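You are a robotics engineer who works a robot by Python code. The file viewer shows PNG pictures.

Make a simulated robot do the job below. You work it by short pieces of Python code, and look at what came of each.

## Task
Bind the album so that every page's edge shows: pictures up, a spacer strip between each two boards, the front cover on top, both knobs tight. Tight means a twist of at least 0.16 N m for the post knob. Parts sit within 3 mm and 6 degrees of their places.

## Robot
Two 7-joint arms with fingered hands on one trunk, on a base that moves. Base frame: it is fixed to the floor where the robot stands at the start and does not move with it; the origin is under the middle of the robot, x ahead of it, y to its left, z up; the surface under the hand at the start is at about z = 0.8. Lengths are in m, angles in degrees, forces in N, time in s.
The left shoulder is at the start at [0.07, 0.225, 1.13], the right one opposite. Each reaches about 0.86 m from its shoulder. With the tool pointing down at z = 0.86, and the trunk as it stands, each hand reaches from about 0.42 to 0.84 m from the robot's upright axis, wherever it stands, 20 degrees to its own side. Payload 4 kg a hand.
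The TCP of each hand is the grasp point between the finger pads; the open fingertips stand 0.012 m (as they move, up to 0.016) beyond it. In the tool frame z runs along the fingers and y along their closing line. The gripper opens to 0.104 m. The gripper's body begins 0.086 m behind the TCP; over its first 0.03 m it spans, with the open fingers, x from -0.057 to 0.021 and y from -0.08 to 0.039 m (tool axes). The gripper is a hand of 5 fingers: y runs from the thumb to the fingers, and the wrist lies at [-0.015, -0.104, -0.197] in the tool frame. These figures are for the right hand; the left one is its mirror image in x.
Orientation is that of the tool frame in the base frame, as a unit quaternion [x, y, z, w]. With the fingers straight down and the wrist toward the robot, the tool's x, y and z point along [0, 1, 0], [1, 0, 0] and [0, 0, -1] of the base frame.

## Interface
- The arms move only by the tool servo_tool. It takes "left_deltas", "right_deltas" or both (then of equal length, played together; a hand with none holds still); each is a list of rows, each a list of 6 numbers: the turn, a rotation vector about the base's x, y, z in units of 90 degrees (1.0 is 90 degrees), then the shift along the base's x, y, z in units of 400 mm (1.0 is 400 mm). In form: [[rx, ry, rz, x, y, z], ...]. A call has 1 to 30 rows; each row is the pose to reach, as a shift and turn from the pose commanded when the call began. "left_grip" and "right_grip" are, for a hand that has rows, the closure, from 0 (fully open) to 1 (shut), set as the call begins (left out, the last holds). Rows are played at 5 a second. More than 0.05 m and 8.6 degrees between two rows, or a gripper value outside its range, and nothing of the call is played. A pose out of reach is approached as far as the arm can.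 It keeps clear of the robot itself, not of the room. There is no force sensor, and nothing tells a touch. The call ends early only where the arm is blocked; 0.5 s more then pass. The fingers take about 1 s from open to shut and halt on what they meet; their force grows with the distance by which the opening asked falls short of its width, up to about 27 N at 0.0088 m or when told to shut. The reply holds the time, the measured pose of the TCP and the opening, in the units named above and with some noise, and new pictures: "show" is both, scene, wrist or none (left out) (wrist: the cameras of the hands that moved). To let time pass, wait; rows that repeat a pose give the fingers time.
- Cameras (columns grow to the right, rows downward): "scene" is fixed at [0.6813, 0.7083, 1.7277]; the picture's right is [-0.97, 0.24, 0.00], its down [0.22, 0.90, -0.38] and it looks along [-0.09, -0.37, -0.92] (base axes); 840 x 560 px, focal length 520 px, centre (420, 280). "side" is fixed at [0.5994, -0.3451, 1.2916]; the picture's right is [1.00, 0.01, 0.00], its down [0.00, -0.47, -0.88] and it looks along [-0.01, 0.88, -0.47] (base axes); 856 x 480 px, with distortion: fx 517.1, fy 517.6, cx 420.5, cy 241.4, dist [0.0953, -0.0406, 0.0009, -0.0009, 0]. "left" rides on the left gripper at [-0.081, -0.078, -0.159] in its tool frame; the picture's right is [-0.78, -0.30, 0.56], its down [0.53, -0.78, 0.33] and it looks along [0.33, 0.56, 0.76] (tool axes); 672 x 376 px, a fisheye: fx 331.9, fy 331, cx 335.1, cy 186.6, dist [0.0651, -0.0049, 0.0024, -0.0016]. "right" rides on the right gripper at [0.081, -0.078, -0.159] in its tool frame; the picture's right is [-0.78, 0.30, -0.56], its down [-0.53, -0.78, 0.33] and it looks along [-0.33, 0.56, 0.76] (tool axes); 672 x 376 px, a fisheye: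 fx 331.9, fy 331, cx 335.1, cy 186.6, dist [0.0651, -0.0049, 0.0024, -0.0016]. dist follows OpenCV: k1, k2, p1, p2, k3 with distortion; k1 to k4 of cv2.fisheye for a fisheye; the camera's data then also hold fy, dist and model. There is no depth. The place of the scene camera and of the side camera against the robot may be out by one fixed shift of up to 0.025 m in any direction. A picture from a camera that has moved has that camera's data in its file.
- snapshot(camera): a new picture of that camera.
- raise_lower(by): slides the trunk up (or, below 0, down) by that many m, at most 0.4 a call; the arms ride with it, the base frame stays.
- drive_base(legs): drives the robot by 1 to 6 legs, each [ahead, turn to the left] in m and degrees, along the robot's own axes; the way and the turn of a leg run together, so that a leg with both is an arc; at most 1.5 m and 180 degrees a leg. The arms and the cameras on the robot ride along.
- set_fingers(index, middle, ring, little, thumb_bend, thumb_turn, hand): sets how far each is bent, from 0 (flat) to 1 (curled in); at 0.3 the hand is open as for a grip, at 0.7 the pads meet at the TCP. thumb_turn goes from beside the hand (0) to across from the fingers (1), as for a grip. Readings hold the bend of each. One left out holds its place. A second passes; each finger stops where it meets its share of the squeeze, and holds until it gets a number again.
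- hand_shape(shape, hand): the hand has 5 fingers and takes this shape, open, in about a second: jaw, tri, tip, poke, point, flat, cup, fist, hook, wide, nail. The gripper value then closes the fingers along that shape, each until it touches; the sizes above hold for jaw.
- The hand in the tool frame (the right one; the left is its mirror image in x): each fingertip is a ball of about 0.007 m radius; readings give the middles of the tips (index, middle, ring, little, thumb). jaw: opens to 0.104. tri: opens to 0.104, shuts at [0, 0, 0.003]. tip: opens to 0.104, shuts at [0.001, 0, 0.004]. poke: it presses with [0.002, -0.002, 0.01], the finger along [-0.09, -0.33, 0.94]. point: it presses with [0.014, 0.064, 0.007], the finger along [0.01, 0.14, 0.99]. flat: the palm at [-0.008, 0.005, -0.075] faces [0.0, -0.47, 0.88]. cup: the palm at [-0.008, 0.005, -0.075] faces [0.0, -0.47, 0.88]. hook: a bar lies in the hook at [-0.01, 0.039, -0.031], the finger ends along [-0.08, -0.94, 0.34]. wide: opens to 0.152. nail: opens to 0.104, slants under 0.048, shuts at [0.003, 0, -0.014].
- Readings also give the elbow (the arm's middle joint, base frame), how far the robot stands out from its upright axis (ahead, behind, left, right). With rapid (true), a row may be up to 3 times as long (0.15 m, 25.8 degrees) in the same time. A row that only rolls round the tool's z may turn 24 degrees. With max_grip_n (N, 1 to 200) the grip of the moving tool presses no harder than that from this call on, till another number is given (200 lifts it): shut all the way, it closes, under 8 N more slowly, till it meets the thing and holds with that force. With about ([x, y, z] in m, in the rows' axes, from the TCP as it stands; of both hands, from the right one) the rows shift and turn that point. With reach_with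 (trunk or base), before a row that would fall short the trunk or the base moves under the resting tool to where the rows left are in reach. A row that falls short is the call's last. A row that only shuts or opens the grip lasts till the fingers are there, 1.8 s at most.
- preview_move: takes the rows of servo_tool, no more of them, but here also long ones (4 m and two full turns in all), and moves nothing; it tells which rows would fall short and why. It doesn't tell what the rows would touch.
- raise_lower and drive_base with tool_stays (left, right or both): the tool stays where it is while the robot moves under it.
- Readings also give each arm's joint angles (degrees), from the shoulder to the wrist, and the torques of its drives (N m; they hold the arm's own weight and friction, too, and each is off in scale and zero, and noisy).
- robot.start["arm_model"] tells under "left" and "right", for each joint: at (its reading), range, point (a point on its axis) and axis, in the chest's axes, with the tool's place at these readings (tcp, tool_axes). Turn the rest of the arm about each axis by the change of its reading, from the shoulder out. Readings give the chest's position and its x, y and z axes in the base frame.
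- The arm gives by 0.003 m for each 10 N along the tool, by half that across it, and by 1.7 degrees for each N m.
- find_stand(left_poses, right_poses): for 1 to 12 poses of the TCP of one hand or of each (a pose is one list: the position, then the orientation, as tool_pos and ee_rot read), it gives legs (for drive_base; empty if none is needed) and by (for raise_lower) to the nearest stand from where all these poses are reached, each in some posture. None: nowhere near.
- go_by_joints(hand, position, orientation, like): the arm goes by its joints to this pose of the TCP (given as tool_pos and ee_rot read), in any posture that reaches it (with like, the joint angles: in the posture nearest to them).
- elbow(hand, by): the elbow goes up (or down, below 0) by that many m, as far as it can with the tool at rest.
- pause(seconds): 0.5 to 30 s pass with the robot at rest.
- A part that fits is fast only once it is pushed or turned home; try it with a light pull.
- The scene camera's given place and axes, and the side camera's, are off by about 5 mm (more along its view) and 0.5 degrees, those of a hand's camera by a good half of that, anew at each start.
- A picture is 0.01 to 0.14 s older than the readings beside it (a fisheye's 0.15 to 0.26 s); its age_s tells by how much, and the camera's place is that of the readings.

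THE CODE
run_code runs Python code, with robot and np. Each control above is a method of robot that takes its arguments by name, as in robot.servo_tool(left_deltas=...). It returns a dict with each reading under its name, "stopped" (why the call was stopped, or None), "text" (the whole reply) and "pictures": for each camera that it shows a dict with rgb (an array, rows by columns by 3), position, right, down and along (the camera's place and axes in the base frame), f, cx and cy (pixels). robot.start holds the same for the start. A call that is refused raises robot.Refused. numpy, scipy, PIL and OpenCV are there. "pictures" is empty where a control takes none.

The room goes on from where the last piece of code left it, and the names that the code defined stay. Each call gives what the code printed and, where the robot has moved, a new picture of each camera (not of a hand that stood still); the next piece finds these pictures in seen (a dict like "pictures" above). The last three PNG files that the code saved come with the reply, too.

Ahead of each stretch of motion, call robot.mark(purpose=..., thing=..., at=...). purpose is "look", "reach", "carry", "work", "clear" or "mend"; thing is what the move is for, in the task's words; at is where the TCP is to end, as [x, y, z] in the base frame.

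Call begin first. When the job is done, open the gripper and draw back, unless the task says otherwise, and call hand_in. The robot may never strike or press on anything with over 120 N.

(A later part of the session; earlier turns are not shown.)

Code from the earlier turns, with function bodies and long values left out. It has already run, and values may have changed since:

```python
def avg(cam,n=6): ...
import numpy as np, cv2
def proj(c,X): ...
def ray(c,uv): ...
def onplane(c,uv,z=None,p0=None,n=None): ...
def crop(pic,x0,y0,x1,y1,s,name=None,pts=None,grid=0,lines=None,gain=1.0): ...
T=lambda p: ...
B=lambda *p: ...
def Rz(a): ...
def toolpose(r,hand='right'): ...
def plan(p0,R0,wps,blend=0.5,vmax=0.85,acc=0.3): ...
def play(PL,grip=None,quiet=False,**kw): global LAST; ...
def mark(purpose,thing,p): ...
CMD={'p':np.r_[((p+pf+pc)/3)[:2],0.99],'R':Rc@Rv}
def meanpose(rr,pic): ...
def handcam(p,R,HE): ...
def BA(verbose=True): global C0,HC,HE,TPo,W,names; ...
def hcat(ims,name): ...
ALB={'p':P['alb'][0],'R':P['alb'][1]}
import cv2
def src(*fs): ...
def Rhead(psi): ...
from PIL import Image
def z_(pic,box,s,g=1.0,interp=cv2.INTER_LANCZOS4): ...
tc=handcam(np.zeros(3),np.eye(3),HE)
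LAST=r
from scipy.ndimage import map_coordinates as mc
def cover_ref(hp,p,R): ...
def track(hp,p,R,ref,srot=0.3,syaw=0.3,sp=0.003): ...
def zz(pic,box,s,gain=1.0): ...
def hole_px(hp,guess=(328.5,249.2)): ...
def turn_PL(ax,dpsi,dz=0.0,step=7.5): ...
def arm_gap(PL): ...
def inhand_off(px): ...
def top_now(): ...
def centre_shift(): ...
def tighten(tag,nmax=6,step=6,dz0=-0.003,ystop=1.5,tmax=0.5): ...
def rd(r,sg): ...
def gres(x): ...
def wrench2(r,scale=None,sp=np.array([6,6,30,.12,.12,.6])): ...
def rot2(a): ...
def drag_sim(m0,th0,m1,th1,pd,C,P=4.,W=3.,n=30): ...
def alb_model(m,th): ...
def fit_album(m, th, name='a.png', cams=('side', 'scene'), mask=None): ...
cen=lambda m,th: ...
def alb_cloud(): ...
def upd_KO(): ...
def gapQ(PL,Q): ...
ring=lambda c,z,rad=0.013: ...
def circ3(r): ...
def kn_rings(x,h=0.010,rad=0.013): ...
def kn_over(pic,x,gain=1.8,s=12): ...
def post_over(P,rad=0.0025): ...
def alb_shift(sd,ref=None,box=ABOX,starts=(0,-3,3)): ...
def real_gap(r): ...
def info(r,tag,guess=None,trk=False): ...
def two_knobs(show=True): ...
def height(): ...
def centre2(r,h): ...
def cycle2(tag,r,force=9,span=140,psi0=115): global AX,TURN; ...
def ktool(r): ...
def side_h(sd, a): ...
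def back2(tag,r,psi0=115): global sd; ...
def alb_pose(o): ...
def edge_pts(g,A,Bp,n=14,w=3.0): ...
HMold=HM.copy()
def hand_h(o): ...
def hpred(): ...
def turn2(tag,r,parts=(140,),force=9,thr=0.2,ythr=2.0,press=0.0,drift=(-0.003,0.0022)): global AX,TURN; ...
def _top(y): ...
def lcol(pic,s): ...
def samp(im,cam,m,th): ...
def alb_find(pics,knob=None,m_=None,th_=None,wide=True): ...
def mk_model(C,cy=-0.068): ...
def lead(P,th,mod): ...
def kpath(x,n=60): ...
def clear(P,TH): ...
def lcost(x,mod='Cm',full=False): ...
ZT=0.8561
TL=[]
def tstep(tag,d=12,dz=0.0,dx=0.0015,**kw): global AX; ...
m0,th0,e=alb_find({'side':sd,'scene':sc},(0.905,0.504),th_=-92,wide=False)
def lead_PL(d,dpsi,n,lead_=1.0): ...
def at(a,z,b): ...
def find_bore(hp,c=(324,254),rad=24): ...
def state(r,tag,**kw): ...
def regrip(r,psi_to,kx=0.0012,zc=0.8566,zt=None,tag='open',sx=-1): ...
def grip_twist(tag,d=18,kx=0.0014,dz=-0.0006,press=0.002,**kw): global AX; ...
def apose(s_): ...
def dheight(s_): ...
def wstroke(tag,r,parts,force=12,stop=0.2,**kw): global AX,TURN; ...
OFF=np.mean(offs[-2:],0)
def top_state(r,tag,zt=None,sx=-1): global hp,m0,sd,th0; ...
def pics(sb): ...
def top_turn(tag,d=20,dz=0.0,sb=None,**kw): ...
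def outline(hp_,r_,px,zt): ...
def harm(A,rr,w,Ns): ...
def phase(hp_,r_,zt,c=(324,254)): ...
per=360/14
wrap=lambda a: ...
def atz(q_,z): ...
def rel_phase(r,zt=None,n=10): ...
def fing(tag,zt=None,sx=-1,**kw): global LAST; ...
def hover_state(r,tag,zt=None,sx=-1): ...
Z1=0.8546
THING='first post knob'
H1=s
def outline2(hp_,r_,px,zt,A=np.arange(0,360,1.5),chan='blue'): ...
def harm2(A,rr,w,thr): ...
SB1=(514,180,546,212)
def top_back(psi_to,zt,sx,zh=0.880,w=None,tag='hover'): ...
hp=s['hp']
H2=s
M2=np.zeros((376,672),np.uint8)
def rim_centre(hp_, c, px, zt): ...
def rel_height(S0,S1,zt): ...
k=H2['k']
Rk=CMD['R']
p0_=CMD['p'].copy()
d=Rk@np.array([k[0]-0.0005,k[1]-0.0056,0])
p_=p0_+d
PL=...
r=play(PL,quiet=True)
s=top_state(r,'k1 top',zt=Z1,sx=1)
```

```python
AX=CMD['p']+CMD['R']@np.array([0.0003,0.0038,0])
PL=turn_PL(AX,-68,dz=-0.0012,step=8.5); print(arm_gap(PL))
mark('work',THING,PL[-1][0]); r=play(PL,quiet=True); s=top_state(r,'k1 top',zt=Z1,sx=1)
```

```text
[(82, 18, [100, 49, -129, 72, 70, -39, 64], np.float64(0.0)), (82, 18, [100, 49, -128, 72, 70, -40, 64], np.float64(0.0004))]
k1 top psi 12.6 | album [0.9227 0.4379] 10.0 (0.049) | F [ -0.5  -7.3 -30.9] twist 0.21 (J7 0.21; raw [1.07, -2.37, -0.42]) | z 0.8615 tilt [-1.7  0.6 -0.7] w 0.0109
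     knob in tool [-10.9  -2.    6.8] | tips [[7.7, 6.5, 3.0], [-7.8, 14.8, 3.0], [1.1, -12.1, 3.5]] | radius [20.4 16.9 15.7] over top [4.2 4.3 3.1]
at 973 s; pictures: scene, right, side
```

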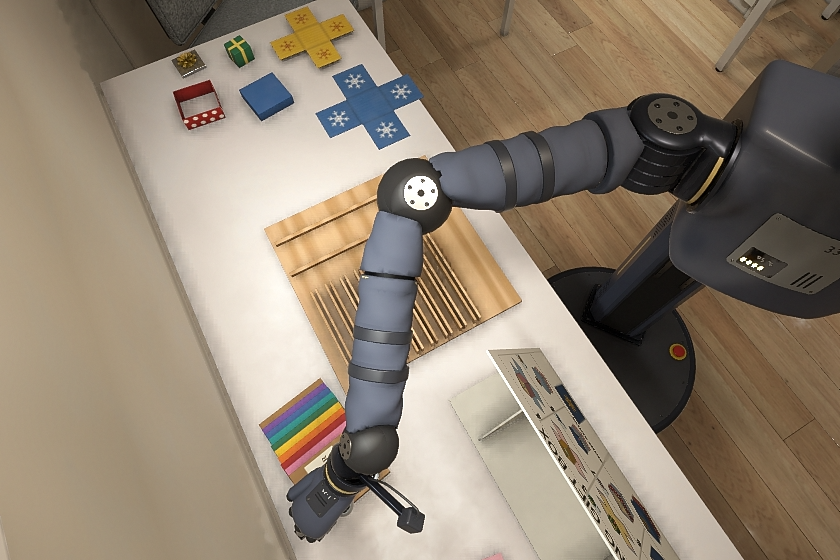

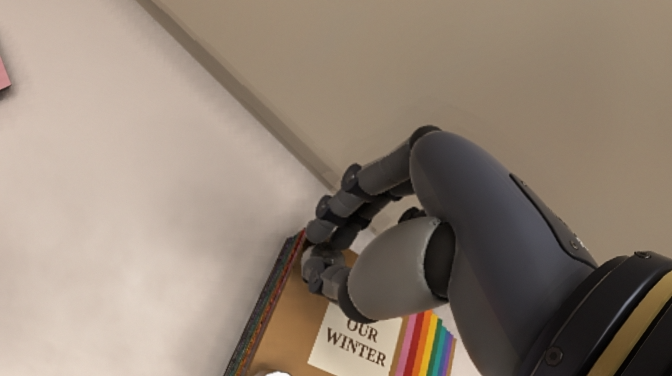

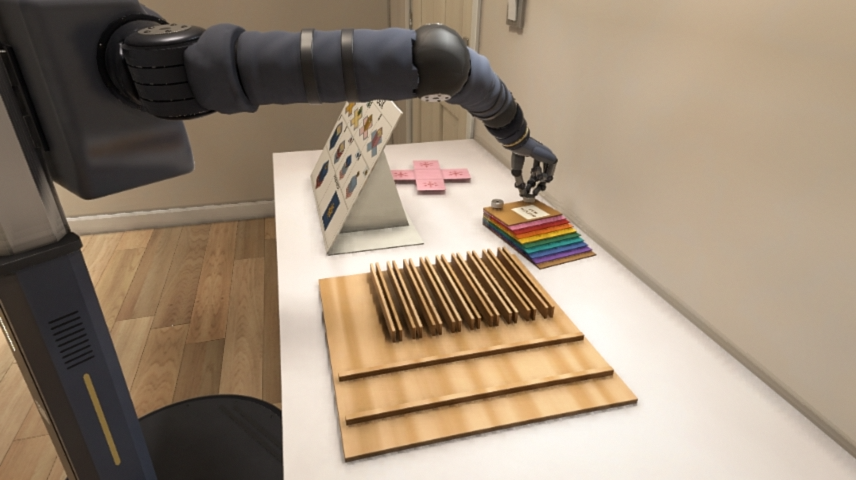

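```python
for t in TL[-10:]:
    print(t['tag'], round(t['psi'],1), np.round(t['m'],4), round(t['th'],1), np.round(t['F'],1), round(t['Mz'],2), np.round(np.array(t['tips'])*1000,1).tolist(), np.round(t['k']*1000,1))
src(crop); src(z_); src(zz); src(hcat)
```

```text
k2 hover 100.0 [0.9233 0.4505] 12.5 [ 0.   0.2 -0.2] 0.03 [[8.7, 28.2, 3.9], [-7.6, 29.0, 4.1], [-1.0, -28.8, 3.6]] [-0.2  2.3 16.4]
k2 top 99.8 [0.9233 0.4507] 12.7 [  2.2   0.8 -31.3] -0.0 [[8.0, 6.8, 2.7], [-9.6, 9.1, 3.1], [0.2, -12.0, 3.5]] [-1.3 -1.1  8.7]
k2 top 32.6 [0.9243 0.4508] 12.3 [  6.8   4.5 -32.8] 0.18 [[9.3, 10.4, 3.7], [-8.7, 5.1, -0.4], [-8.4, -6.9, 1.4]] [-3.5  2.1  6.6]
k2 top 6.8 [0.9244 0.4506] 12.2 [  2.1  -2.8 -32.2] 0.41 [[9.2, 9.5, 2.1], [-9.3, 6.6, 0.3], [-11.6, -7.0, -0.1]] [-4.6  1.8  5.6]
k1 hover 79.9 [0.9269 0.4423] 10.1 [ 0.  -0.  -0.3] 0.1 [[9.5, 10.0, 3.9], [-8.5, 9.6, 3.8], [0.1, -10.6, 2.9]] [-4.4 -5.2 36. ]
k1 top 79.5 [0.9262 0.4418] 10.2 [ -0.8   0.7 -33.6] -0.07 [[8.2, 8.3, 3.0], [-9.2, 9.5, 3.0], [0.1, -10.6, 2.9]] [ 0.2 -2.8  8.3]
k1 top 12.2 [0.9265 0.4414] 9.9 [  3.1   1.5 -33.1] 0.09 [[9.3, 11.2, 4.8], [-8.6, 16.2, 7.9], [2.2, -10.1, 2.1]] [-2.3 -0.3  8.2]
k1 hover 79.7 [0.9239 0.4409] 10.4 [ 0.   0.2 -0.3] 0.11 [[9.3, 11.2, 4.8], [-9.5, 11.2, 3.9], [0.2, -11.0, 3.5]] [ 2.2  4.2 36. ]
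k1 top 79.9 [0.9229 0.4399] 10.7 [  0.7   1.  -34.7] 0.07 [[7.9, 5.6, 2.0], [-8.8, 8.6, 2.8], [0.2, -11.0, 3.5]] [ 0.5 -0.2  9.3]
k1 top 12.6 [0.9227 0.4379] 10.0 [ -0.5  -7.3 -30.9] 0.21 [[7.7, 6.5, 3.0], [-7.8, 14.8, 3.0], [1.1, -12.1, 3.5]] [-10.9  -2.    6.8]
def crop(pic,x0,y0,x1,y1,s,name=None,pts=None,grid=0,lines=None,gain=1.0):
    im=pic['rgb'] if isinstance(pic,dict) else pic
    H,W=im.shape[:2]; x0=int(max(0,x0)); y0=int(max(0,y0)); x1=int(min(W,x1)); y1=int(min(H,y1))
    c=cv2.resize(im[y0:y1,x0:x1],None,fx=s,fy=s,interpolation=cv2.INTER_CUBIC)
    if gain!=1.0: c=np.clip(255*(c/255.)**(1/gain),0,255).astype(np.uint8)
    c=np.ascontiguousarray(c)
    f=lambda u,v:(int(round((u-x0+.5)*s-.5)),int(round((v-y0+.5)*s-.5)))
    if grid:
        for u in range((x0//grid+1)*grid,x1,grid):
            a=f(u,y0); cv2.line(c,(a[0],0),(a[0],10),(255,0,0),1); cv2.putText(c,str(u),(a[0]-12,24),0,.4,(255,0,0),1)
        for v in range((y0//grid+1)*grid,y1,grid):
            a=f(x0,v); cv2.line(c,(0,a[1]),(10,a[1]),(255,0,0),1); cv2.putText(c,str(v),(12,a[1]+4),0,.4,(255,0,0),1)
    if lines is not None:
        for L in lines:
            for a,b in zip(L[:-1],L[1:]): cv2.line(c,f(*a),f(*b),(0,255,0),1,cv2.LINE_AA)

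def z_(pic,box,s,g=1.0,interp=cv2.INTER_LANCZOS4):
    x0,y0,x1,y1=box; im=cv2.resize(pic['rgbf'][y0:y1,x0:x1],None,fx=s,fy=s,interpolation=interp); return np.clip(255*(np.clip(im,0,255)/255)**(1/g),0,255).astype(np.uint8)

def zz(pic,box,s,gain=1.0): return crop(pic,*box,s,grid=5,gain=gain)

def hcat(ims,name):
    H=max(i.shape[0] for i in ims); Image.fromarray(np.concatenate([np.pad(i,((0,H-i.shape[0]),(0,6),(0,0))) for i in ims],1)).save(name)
at 973 s; pictures: none, as the robot has not moved
```

```python
a=TL[-2]; b=TL[-1]
sd=avg('side',12); hp=avg('right',12)
hcat([z_(a['sd'],(485,160,575,235),7,1.3),z_(sd,(485,160,575,235),7,1.3)],'a.png')
hcat([z_(a['hp'],(270,190,400,320),5,1.5),z_(hp,(270,190,400,320),5,1.5)],'b.png')
for t in (a,b):
    p,R=toolpose(t['r']); print(np.round(T(p),4), t['r']['right_joint angles'], t['r']['right_joint torques'], np.round(t['rel']*1000,1).tolist(), t['r'].get('right_fingers'))
print(np.round(T(CMD['p']),4),np.round(T(AX),4)); print(LAST['text'])
```

```text
[0.9605 0.4456 0.8643] [79.3, 46.3, -92.3, 36.6, 130.0, -58.8, -68.3] [-1.27, 0.86, -6.65, -0.12, -2.34, -0.33, -0.33] [[-7.9, 4.9, 7.5], [8.5, 9.4, 6.9], [1.3, -10.9, 5.5]] None
[0.9591 0.4541 0.861 ] [96.2, 51.4, -120.8, 73.2, 64.7, -41.5, 64.2] [-1.34, 3.81, -8.39, -1.06, 1.07, -2.37, -0.42] [[-1.4, 20.3, 4.2], [13.3, 10.5, 4.3], [-14.7, 5.8, 3.1]] None
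[0.9598 0.442  0.8413] [0.9635 0.443  0.8425]
t: 973.4
left_tool_pos: [-0.0425, 0.921, 1.0792]
left_ee_rot: [0.335, 0.942, 0.0, 0.003]
left_grip_width: 0.1042
left_shape: jaw
left_bend: [0.3, 0.3, 0.3, 0.3, 0.3, 0.97]
left_fingertips: [[-0.0059, 0.0584, 0.003], [0.0121, 0.0588, 0.0047], [0.0273, 0.0605, 0.0], [0.0425, 0.0575, -0.0189], [0.0008, -0.0593, 0.0015]]
left_joint angles: [60.2, 124.0, -40.3, 142.1, 101.1, -58.4, 30.4]
left_joint torques: [0.84, 4.82, 4.84, -4.33, -0.15, 0.54, -0.07]
left_elbow: [-0.3883, 0.7014, 1.2625]
right_tool_pos: [0.8039, 0.6927, 0.861]
right_ee_rot: [0.515, 0.857, 0.014, 0.004]
right_grip_width: 0.0109
right_shape: tri
right_bend: [0.71, 0.65, 0.96, 0.97, 0.66, 1.0]
right_fingertips: [[0.0077, 0.0065, 0.003], [-0.0078, 0.0148, 0.003], [-0.0248, -0.0063, -0.0577], [-0.0366, -0.0082, -0.0648], [0.0011, -0.0121, 0.0035]]
right_joint angles: [96.2, 51.4, -120.8, 73.2, 64.7, -41.5, 64.2]
right_joint torques: [-1.34, 3.81, -8.39, -1.06, 1.07, -2.37, -0.42]
right_elbow: [0.6006, 0.3683, 1.1731]
right joints allow a turn about the tool's z of: [80.0, -20.0]
trunk travel left (down, up): [-0.658, 0.282]
robot x, y, heading: [0.0542, 0.4383, 50.6]
stands out: [0.722, 0.27, 0.587, 0.543]
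chest position: [0.0459, 0.4397, 1.1596]
chest axes: [[0.6314, 0.7754, 0.0024], [-0.7754, 0.6314, -0.0032], [-0.004, 0.0001, 1.0]]
at 973 s; pictures: a.png, b.png
```

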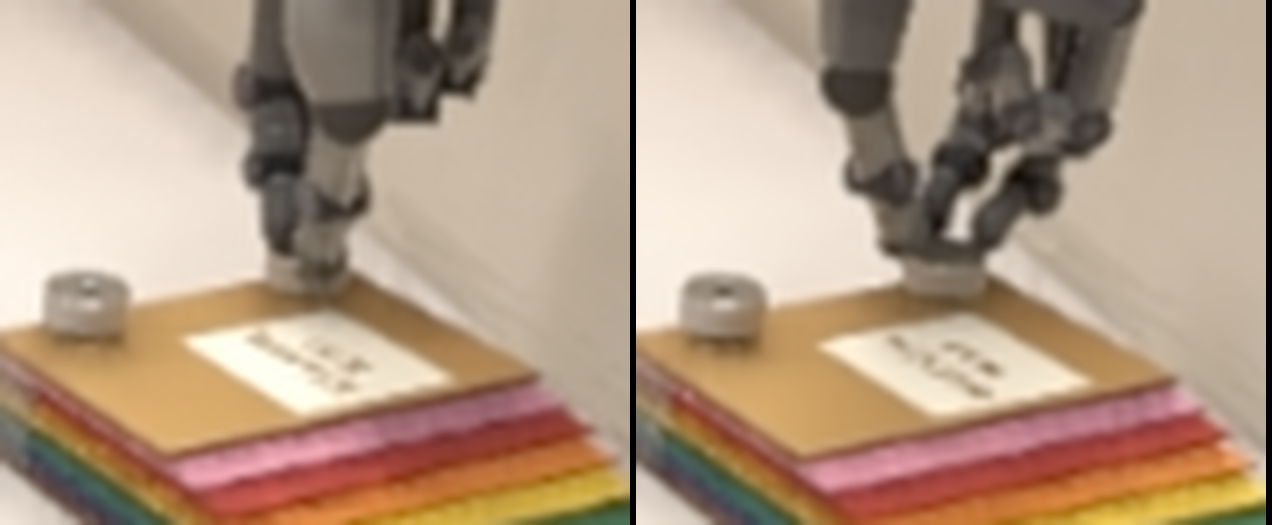

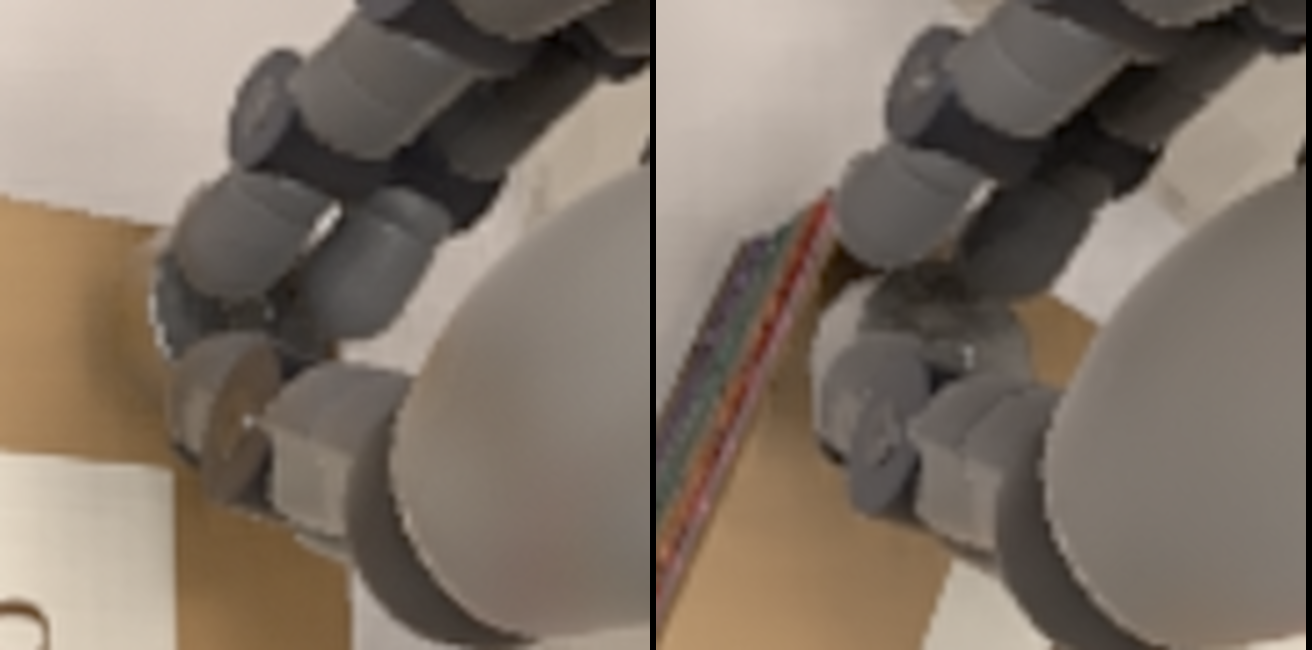

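```python
print(len(TL))
for i,t in enumerate(TL[-45:]):
    r_=t['r']; print(len(TL)-45+i, t['tag'], 'psi %.0f th %.1f'%(t['psi'],t['th']), 'F',np.round(t['F'],1).tolist(), 'Mz %.2f'%t['Mz'], 'm7 %.2f'%t.get('m7',np.nan), 'w %.1f'%(r_['right_grip_width']*1000), np.round(np.array(t['tips'])*1000).astype(int).tolist(), np.round(t['k']*1000,1).tolist() if t.get('k') is not None else None)
```

```text
39
-6 k2 open psi 108 th -57.5 F [-0.0, -0.1, 0.0] Mz 0.06 m7 nan w 39.5 [[10, 27, 4], [-9, 27, 4], [-1, -28, 3]] [1.3, -1.4, -0.2]
-5 k2 press psi 108 th -57.6 F [1.4, 2.5, -8.7] Mz 0.06 m7 nan w 15.2 [[10, 13, 4], [-10, 13, 4], [-1, -17, 3]] [0.1, -1.3, -1.0]
-4 k2 tight psi 93 th -59.4 F [0.8, -0.9, -7.3] Mz 0.19 m7 nan w 15.0 [[10, 13, 4], [-12, 14, 3], [-5, -16, 3]] [-2.4, -0.3, -1.5]
-3 k2 tight psi 81 th -59.4 F [-1.8, 0.2, -9.7] Mz 0.26 m7 nan w 14.9 [[10, 12, 4], [-12, 14, 3], [-6, -16, 1]] [-2.0, -0.2, -2.4]
-2 k2 tight psi 69 th -72.2 F [-0.1, 1.3, -9.4] Mz 0.23 m7 nan w 15.6 [[8, 16, 4], [-10, 11, 4], [0, -17, 2]] [1.6, -1.0, -2.2]
-1 k2 open psi 20 th -92.0 F [0.7, 0.4, -1.2] Mz -0.07 m7 nan w 41.0 [[8, 27, 4], [-9, 27, 4], [-1, -28, 3]] [6.1, -3.7, 2.0]
0 k2 open psi -0 th -91.9 F [0.4, 0.3, -1.0] Mz -0.03 m7 nan w 41.0 [[8, 27, 4], [-9, 27, 4], [-1, -28, 3]] [-0.2, -0.4, 2.1]
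1 lead psi 35 th -70.1 F [1.1, -1.0, -7.4] Mz -0.08 m7 -0.11 w 7.6 [[9, 11, 3], [-10, -4, -4], [1, -8, 1]] [-1.5, 5.5, 7.4]
2 k2 open psi 12 th -69.5 F [0.1, -0.0, -0.8] Mz -0.05 m7 -0.09 w 40.3 [[8, 28, 4], [-9, 29, 4], [0, -29, 3]] [-1.7, -1.0, -1.0]
3 k2 open psi 12 th -69.5 F [0.2, -0.2, -0.2] Mz -0.04 m7 -0.08 w 40.3 [[8, 28, 4], [-9, 29, 4], [0, -29, 3]] [-0.6, -0.9, -0.6]
4 lead psi 54 th -32.7 F [0.0, -1.1, -0.2] Mz -0.14 m7 -0.14 w 14.4 [[9, 14, 4], [-9, 15, 4], [1, -17, 3]] [-1.2, -0.7, -0.5]
5 lead psi 96 th 7.9 F [-0.2, 0.0, -0.4] Mz -0.03 m7 -0.06 w 15.0 [[8, 13, 4], [-9, 15, 4], [1, -17, 3]] [-2.3, 0.1, 0.6]
6 wedge psi 96 th 22.3 F [0.2, -2.3, 0.0] Mz 0.07 m7 0.07 w 15.2 [[9, 11, 4], [-9, 16, 3], [-3, -17, 3]] [-4.0, -0.3, -0.6]
7 k2 wedge psi 75 th 8.5 F [-0.1, 0.8, -3.8] Mz 0.20 m7 0.09 w 11.6 [[8, 9, 4], [-8, 15, 4], [-2, -16, 3]] [-5.4, 0.1, -0.5]
8 open psi 104 th 8.5 F [0.0, -0.1, -0.4] Mz 0.08 m7 -0.01 w 41.9 [[9, 28, 4], [-7, 27, 4], [0, -29, 3]] [2.8, -1.1, 0.1]
9 k2 twist psi 86 th 8.3 F [0.6, -0.7, 1.4] Mz -0.05 m7 -0.04 w 14.1 [[9, 12, 4], [-9, 14, 4], [-1, -18, 4]] [-1.0, -1.3, -2.4]
10 k2 twist psi 74 th 4.9 F [0.1, -0.9, 2.1] Mz -0.00 m7 -0.01 w 13.5 [[9, 14, 4], [-14, 11, 3], [-3, -16, 2]] [-1.7, 0.1, -3.5]
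11 k2 twist psi 62 th 7.2 F [0.8, -0.7, 1.8] Mz -0.09 m7 -0.07 w 10.7 [[10, 13, 4], [-8, 11, 5], [-3, -17, 2]] [3.4, -2.1, -2.7]
12 open psi 104 th 7.2 F [0.5, 0.0, -0.0] Mz -0.01 m7 -0.03 w 42.5 [[9, 28, 4], [-9, 28, 4], [0, -29, 3]] [-0.5, -2.0, -0.5]
13 k2 psi 80 th 6.2 F [0.8, -1.4, 1.0] Mz 0.00 m7 0.02 w 18.4 [[9, 10, 3], [-8, 14, 4], [-2, -18, 2]] [-3.5, -1.7, -0.9]
14 k2 psi 56 th 5.9 F [-0.2, -0.9, -0.0] Mz 0.11 m7 -0.01 w 14.9 [[8, 7, 2], [-10, 6, 1], [3, -9, 0]] [-1.3, -11.1, -1.5]
15 k2 psi 32 th 7.4 F [-1.1, -1.2, 0.6] Mz 0.04 m7 -0.02 w 7.2 [[8, 5, 4], [-9, 6, 2], [0, -7, 0]] [-4.3, -1.5, -1.4]
16 k2 psi 8 th 8.3 F [0.0, -0.7, 0.1] Mz -0.01 m7 0.01 w 0.0 [[9, 3, 4], [-8, 4, 3], [0, -4, 2]] [4.5, 10.5, -1.1]
17 k2 top psi 92 th 8.6 F [0.3, 0.8, -16.5] Mz 0.04 m7 -0.02 w 8.1 [[8, 9, 4], [-9, 11, 4], [1, -11, 3]] [-0.4, -1.1, 9.5]
18 k2 top psi 72 th 8.4 F [4.4, -0.8, -23.7] Mz 0.17 m7 0.14 w 9.0 [[10, 22, 6], [-8, 10, 3], [0, -14, 4]] [-2.0, -3.2, 8.6]
19 k2 top psi 58 th 8.3 F [4.4, 1.5, -20.6] Mz 0.15 m7 0.09 w 10.9 [[8, 10, 3], [-9, 8, 1], [-3, -10, 2]] [-3.3, -1.1, 8.1]
20 k2 open psi 100 th 8.2 F [0.0, -0.2, -0.3] Mz 0.09 m7 -0.01 w 42.8 [[9, 28, 5], [-8, 28, 4], [0, -29, 3]] [-5.8, -2.2, 0.0]
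21 k2 pinch psi 100 th 5.0 F [0.3, 1.4, -0.4] Mz 0.09 m7 0.01 w 22.6 [[9, 28, 5], [-12, 21, 4], [1, -9, 3]] [-3.9, 5.6, -0.8]
22 k2 pinch psi 100 th 12.6 F [-0.8, 0.6, -0.3] Mz 0.05 m7 -0.03 w 23.9 [[9, 28, 5], [-11, 24, 9], [-6, -8, 1]] [-8.7, 7.5, -1.1]
23 k2 hover psi 100 th 12.5 F [0.0, 0.2, -0.2] Mz 0.03 m7 -0.06 w 42.3 [[9, 28, 4], [-8, 29, 4], [-1, -29, 4]] [-0.2, 2.3, 16.4]
24 k2 top psi 100 th 12.7 F [2.2, 0.8, -31.3] Mz -0.00 m7 -0.06 w 8.1 [[8, 7, 3], [-10, 9, 3], [0, -12, 4]] [-1.3, -1.1, 8.7]
25 k2 top psi 33 th 12.3 F [6.8, 4.5, -32.8] Mz 0.18 m7 0.13 w 8.6 [[9, 10, 4], [-9, 5, 0], [-8, -7, 1]] [-3.5, 2.1, 6.6]
26 k2 top psi 7 th 12.2 F [2.1, -2.8, -32.2] Mz 0.41 m7 0.40 w 9.4 [[9, 10, 2], [-9, 7, 0], [-12, -7, 0]] [-4.6, 1.8, 5.6]
27 k1 hover psi 80 th 10.1 F [0.0, -0.0, -0.3] Mz 0.10 m7 0.01 w 5.0 [[10, 10, 4], [-8, 10, 4], [0, -11, 3]] [-4.4, -5.2, 36.0]
28 k1 top psi 80 th 10.2 F [-0.8, 0.7, -33.6] Mz -0.07 m7 -0.10 w 6.1 [[8, 8, 3], [-9, 10, 3], [0, -11, 3]] [0.2, -2.8, 8.3]
29 k1 top psi 12 th 9.9 F [3.1, 1.5, -33.1] Mz 0.09 m7 0.01 w 5.5 [[9, 11, 5], [-9, 16, 8], [2, -10, 2]] [-2.3, -0.3, 8.2]
30 k1 hover psi 80 th 10.4 F [0.0, 0.2, -0.3] Mz 0.11 m7 0.03 w 7.2 [[9, 11, 5], [-10, 11, 4], [0, -11, 4]] [2.2, 4.2, 36.0]
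31 k1 top psi 80 th 10.7 F [0.7, 1.0, -34.7] Mz 0.07 m7 -0.00 w 5.4 [[8, 6, 2], [-9, 9, 3], [0, -11, 4]] [0.5, -0.2, 9.3]
32 k1 top psi 13 th 10.0 F [-0.5, -7.3, -30.9] Mz 0.21 m7 0.21 w 10.9 [[8, 6, 3], [-8, 15, 3], [1, -12, 4]] [-10.9, -2.0, 6.8]
at 973 s; pictures: none, as the robot has not moved
```

```python
def kover(t,k=None,rad=0.011,box=(275,205,385,315),s=5):
    p,R=meanpose(t['r'],t['hp']); cam=handcam(p,R,HE); k=t['k'] if k is None else np.array(k)
    kc=p+R@k; a=np.radians(np.arange(0,361,15)); L=[]
    for dz in (0,-0.011): L.append(proj(cam,kc+np.c_[rad*np.cos(a),rad*np.sin(a),np.full_like(a,dz)]))
    im=z_(t['hp'],box,s,1.6).copy()
    for l,col in zip(L,((0,255,0),(255,0,0))):
        for q in l: cv2.circle(im,(int((q[0]-box[0]+.5)*s),int((q[1]-box[1]+.5)*s)),1,col,-1)
    for x in t['tips']:
        q=proj(cam,p+R@x)[0]; cv2.circle(im,(int((q[0]-box[0]+.5)*s),int((q[1]-box[1]+.5)*s)),3,(255,255,0),-1)
    return im
hcat([kover(TL[i]) for i in (-9,-8,-7)],'a.png'); hcat([kover(TL[i]) for i in (-5,-2,-1)],'b.png')
for i in (-9,-8,-7,-5,-4,-2,-1):
    t=TL[i]; p,R=meanpose(t['r'],t['hp']); print(t['tag'],round(t['psi']),np.round(t['k']*1000,1),'down in tool',np.round(np.degrees(R.T@[0,0,-1])[:2],1),'rad',np.round(np.hypot(t['rel'][:,0],t['rel'][:,1])*1000,1),'over',np.round(t['rel'][:,2]*1000,1),'z',round(p[2],4))
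```

```text
k2 top 100 [-1.3 -1.1  8.7] down in tool [ 0.7 -1.1] rad [12.2 13.  11.1] over [6.  5.9 4.9] z 0.8648
k2 top 33 [-3.5  2.1  6.6] down in tool [-0.1 -1.5] rad [15.2  5.9 10.4] over [3.1 7.  4.9] z 0.8626
k2 top 7 [-4.6  1.8  5.6] down in tool [-0.5 -1.3] rad [15.7  6.7 11.4] over [3.8 5.4 5.5] z 0.8617
k1 top 80 [ 0.2 -2.8  8.3] down in tool [ 0.2 -1.4] rad [13.6 15.4  7.9] over [5.6 5.7 5.2] z 0.863
k1 top 12 [-2.3 -0.3  8.2] down in tool [-1.  -1.3] rad [16.3 17.7 10.8] over [3.8 0.5 5.9] z 0.8628
k1 top 80 [ 0.5 -0.2  9.3] down in tool [ 0.4 -1.7] rad [ 9.3 12.7 11. ] over [7.5 6.9 5.5] z 0.8639
k1 top 13 [-10.9  -2.    6.8] down in tool [-0.6 -1.7] rad [20.4 16.9 15.7] over [4.2 4.3 3.1] z 0.8615
at 973 s; pictures: a.png, b.png
```

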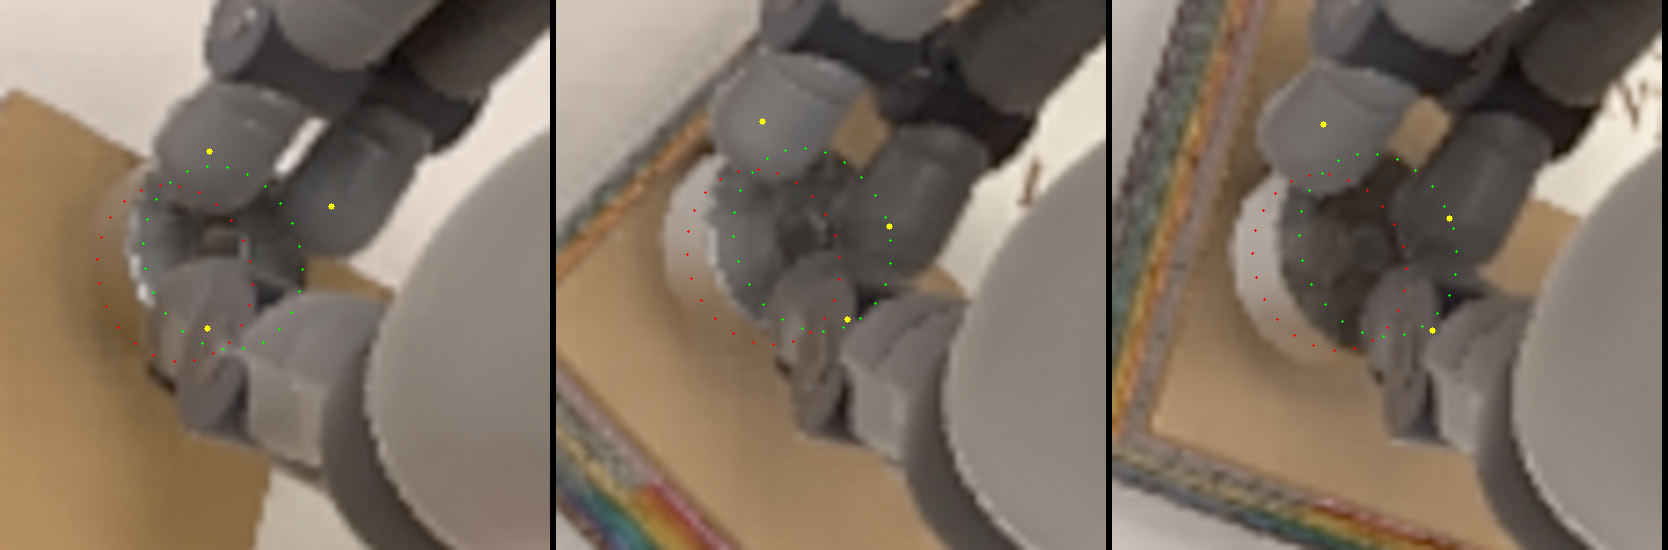

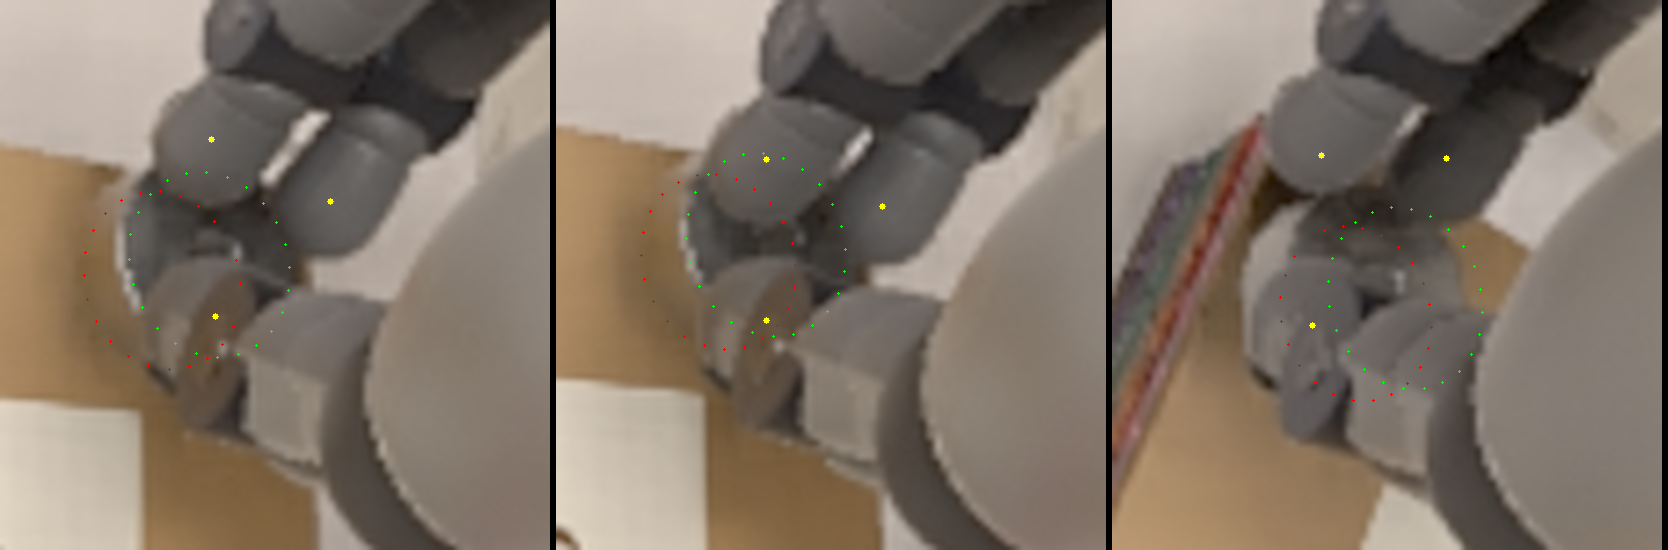

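```python
p_,R_=CMD['p'].copy(),CMD['R']; pa,_=meanpose(TL[-1]['r'],TL[-1]['hp']); pe=atz(pa+B(0,-0.002,0),0.8635)
PL1=[(p_+(pe-p_)*a,R_) for a in (0.35,0.7,1.0)]+[(atz(pe,0.870),R_),(atz(pe,0.878),R_)]
kc=B(*(m0+rot2(th0)@[0.04,0]+OFF+[0,0.002]),0.0); Rn=Rhead(80); tgt=kc+B(0.0014,-0.0018,0.892)-Rn@np.array([0,0.004,0])
PL2=plan(PL1[-1][0],R_,[(tgt,Rn,0.97)],blend=0); PL=PL1+PL2+PL2[-1:]*2; g=arm_gap(PL); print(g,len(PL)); assert min(x[0] for x in g)>14 and min(x[1] for x in g)>12
mark('work',THING,tgt); r=play(PL,quiet=True)
h=avg('right',3); p,R=meanpose(r,h); gg=proj(handcam(p,R,HE),atz(kc,Z1))[0]
s=state(r,'k1 hover',zt=Z1,sx=1,guess=find_bore(h,c=(int(gg[0]),int(gg[1])),rad=14)[0]); s['hp']=avg('right',12)
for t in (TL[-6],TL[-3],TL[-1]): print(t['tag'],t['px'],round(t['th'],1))
src(outline2); src(harm2); src(wrap)
```

```text
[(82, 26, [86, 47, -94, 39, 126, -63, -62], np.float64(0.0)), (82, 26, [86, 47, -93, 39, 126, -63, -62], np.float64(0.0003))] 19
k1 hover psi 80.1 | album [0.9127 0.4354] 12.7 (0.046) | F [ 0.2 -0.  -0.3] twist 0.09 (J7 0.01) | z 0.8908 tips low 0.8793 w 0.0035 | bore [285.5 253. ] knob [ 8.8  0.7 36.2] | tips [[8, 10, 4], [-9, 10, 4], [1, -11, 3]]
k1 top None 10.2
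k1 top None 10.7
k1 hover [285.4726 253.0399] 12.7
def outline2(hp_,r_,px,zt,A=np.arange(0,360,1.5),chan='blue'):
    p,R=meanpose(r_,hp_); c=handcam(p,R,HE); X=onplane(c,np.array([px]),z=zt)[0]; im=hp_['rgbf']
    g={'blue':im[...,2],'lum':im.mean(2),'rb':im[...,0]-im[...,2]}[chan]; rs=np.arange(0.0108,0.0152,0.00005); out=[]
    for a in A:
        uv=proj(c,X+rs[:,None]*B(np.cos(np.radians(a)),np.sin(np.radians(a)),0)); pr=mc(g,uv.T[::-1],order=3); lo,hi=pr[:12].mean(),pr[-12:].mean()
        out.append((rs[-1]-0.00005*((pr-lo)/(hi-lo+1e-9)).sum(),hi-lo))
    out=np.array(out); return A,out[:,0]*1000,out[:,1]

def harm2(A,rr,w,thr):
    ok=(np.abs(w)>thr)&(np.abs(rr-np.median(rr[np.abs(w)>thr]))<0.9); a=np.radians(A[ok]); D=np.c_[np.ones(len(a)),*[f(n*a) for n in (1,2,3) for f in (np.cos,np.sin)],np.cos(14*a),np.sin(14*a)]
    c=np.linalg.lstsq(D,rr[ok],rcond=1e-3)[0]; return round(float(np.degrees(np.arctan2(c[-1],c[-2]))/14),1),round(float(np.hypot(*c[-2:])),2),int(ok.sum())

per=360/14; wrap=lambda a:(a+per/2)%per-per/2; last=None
at 977 s; pictures: scene, right, side
```

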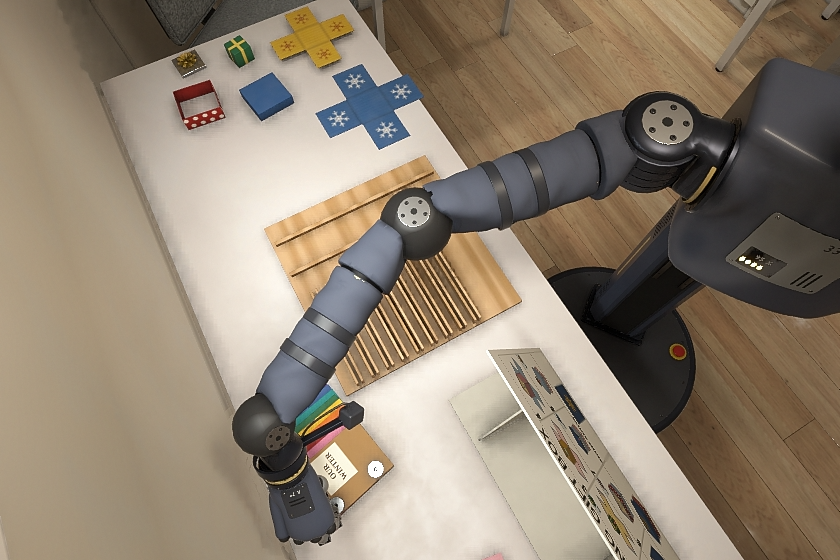

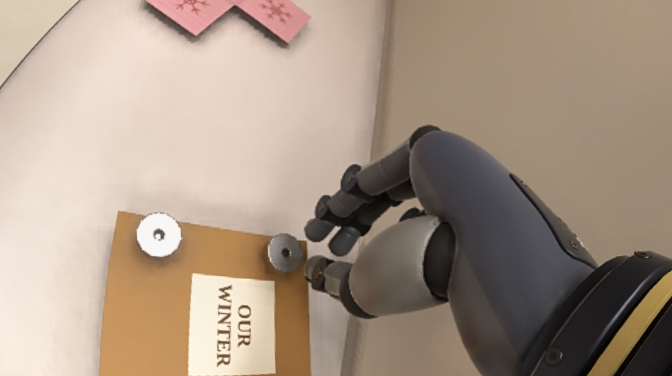

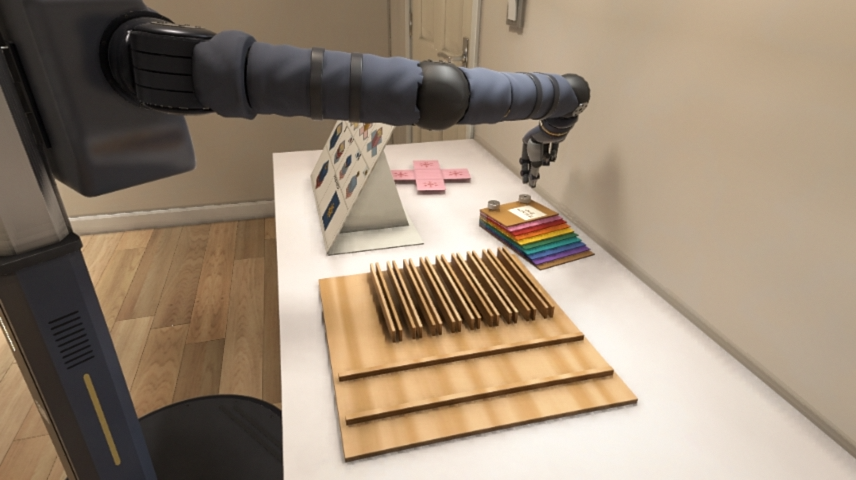

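```python
for t in [x for x in TL if x['tag']=='k1 hover']:
    p,R=meanpose(t['r'],t['hp']); c=handcam(p,R,HE); out=[]
    for sx,zt in ((1,Z1),(-1,ZT)):
        kc=B(*(t['m']+sx*rot2(t['th'])@[0.04,0]+OFF),zt); g=proj(c,kc)[0]
        px=find_bore(t['hp'],c=(int(g[0]),int(g[1])),rad=10)[0]
        res=[harm2(*outline2(t['hp'],t['r'],px,zt,chan=ch),thr) for ch,thr in (('blue',18),('rb',12))]
        out.append((np.round(px,1).tolist(),[(round(wrap(x[0]-t['th']),1),x[1],x[2]) for x in res]))
    print(round(t['th'],1),out)
ims=[]
for t in [x for x in TL if x['tag']=='k1 hover']:
    x,y=[int(v) for v in t['px']]; ims.append(z_(t['hp'],(x-28,y-28,x+28,y+28),9,1.3))
hcat(ims,'a.png')
```

```text
10.1 [([299.0, 270.3], [(np.float64(9.6), 0.12, 146), (np.float64(9.5), 0.05, 168)]), ([175.9, 249.1], [(np.float64(-4.5), 0.08, 180), (np.float64(-3.6), 0.06, 223)])]
10.4 [([295.8, 253.1], [(np.float64(8.2), 0.12, 162), (np.float64(2.1), 0.03, 183)]), ([173.2, 230.4], [(np.float64(-0.5), 0.09, 188), (np.float64(-2.1), 0.06, 225)])]
12.7 [([285.5, 253.0], [(np.float64(10.0), 0.02, 180), (np.float64(11.0), 0.06, 240)]), ([159.2, 233.1], [(np.float64(-2.2), 0.14, 184), (np.float64(-1.7), 0.08, 224)])]
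at 977 s; pictures: a.png
```

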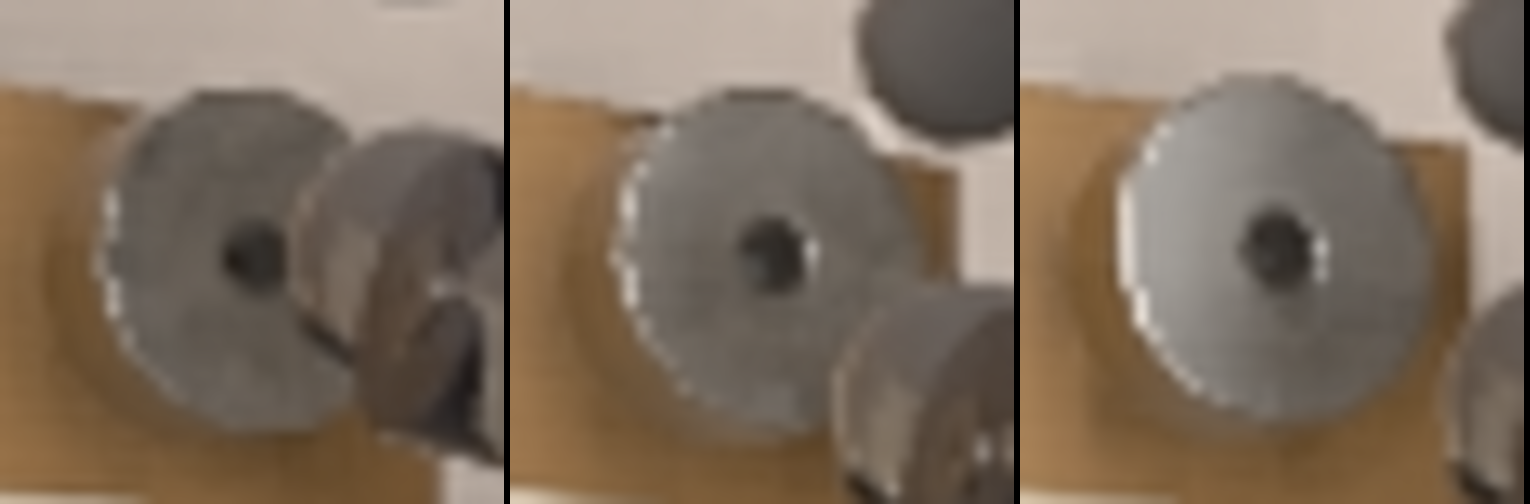

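```python
HV=[x for x in TL if x['tag']=='k1 hover']; HV[-1]['hp']=avg('right',30)
rows=[]
for t in HV:
    p,R=meanpose(t['r'],t['hp']); c=handcam(p,R,HE); X=onplane(c,np.array([t['px']]),z=Z1)[0]
    A=np.arange(0,360,0.25); rs=np.arange(0.0150,0.0105,-0.00002)
    P=X+rs[:,None,None]*np.array([B(np.cos(np.radians(a+t['th'])),np.sin(np.radians(a+t['th'])),0) for a in A])[None]
    uv=proj(c,P.reshape(-1,3)); im=np.stack([mc(t['hp']['rgbf'][...,k],uv.T[::-1],order=3).reshape(len(rs),len(A)) for k in range(3)],-1)
    im=np.clip(255*(np.clip(im,0,255)/255)**(1/1.2),0,255).astype(np.uint8).copy()
    for k in range(15):
        x=int((9.5+k*per)/0.25); cv2.line(im,(x,0),(x,25),(255,0,0),1); cv2.line(im,(x,200),(x,225),(255,0,0),1)
    rows.append(np.pad(im,((0,6),(0,0),(0,0))))
Image.fromarray(np.concatenate(rows,0)).save('a.png')
t=HV[-1]; x,y=[int(v) for v in t['px']]; hcat([z_(t['hp'],(x-28,y-28,x+28,y+28),12,1.3)],'b.png')
```

```text
at 977 s; pictures: a.png, b.png
```

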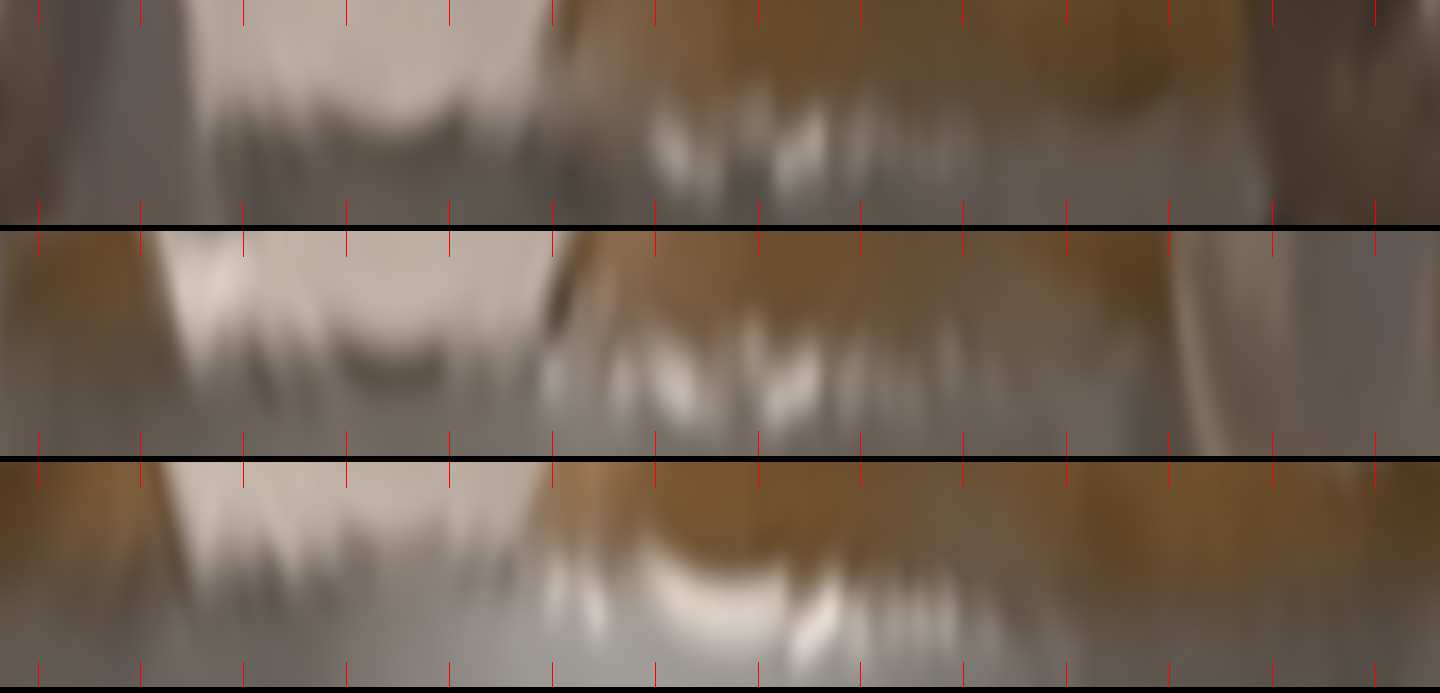

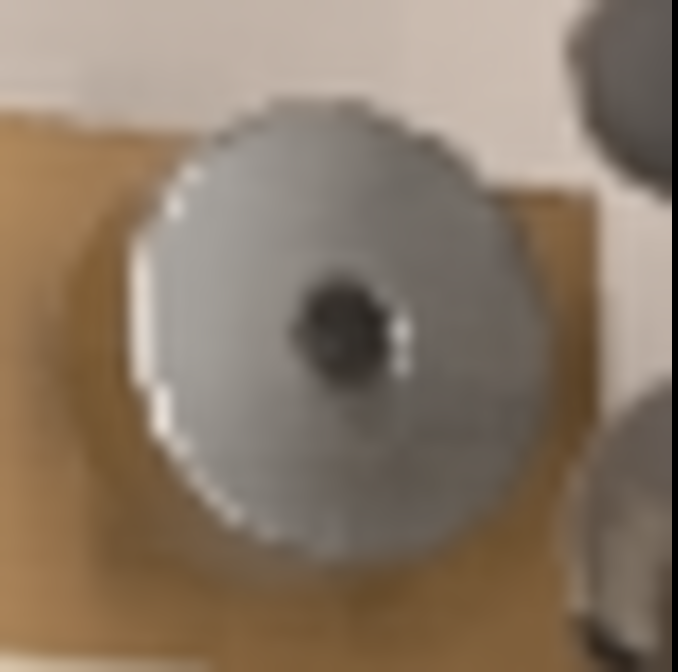

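```python
s=TL[-1]; p_,R_=CMD['p'].copy(),CMD['R']; d=R_@np.array([s['k'][0]-0.0,s['k'][1]-0.0003,0]); d[2]=0
pt=atz(p_+d,0.8665); pp=atz(pt+B(0.0011,-0.0054,0),0.8425)
PL=[(atz(p_+0.6*d,0.884),R_),(atz(pt,0.876),R_),(atz(pt,0.8705),R_),(pt,R_)]+[(pt+(pp-pt)*a,R_) for a in (0.25,0.5,0.75,1.0)]
print(arm_gap(PL)); mark('work',THING,pp); r=play(PL,quiet=True,max_grip_n=200); s=top_state(r,'k1 top',zt=Z1,sx=1)
hcat([kover(s,rad=0.0128),kover(s,k=[0,0,s['k'][2]],rad=0.0128)],'a.png')
```

```text
[(118, 38, [76, 49, -89, 42, 126, -57, -66], np.float64(0.0)), (118, 38, [76, 49, -89, 42, 126, -57, -66], np.float64(0.0))]
k1 top psi 80.0 | album [0.9123 0.4352] 12.8 (0.050) | F [  2.9  -4.1 -32.4] twist 0.04 (J7 -0.01; raw [-3.07, -0.27, -0.49]) | z 0.8636 tilt [-1.8 -0.4  0. ] w 0.0073
     knob in tool [ 0.2 -1.7  9. ] | tips [[8.3, 9.4, 2.6], [-9.1, 9.7, 3.5], [-0.7, -10.3, 3.5]] | radius [13.6 14.5  8.8] over top [6.6 5.9 5.2]
at 979 s; pictures: scene, right, left, side, a.png
```

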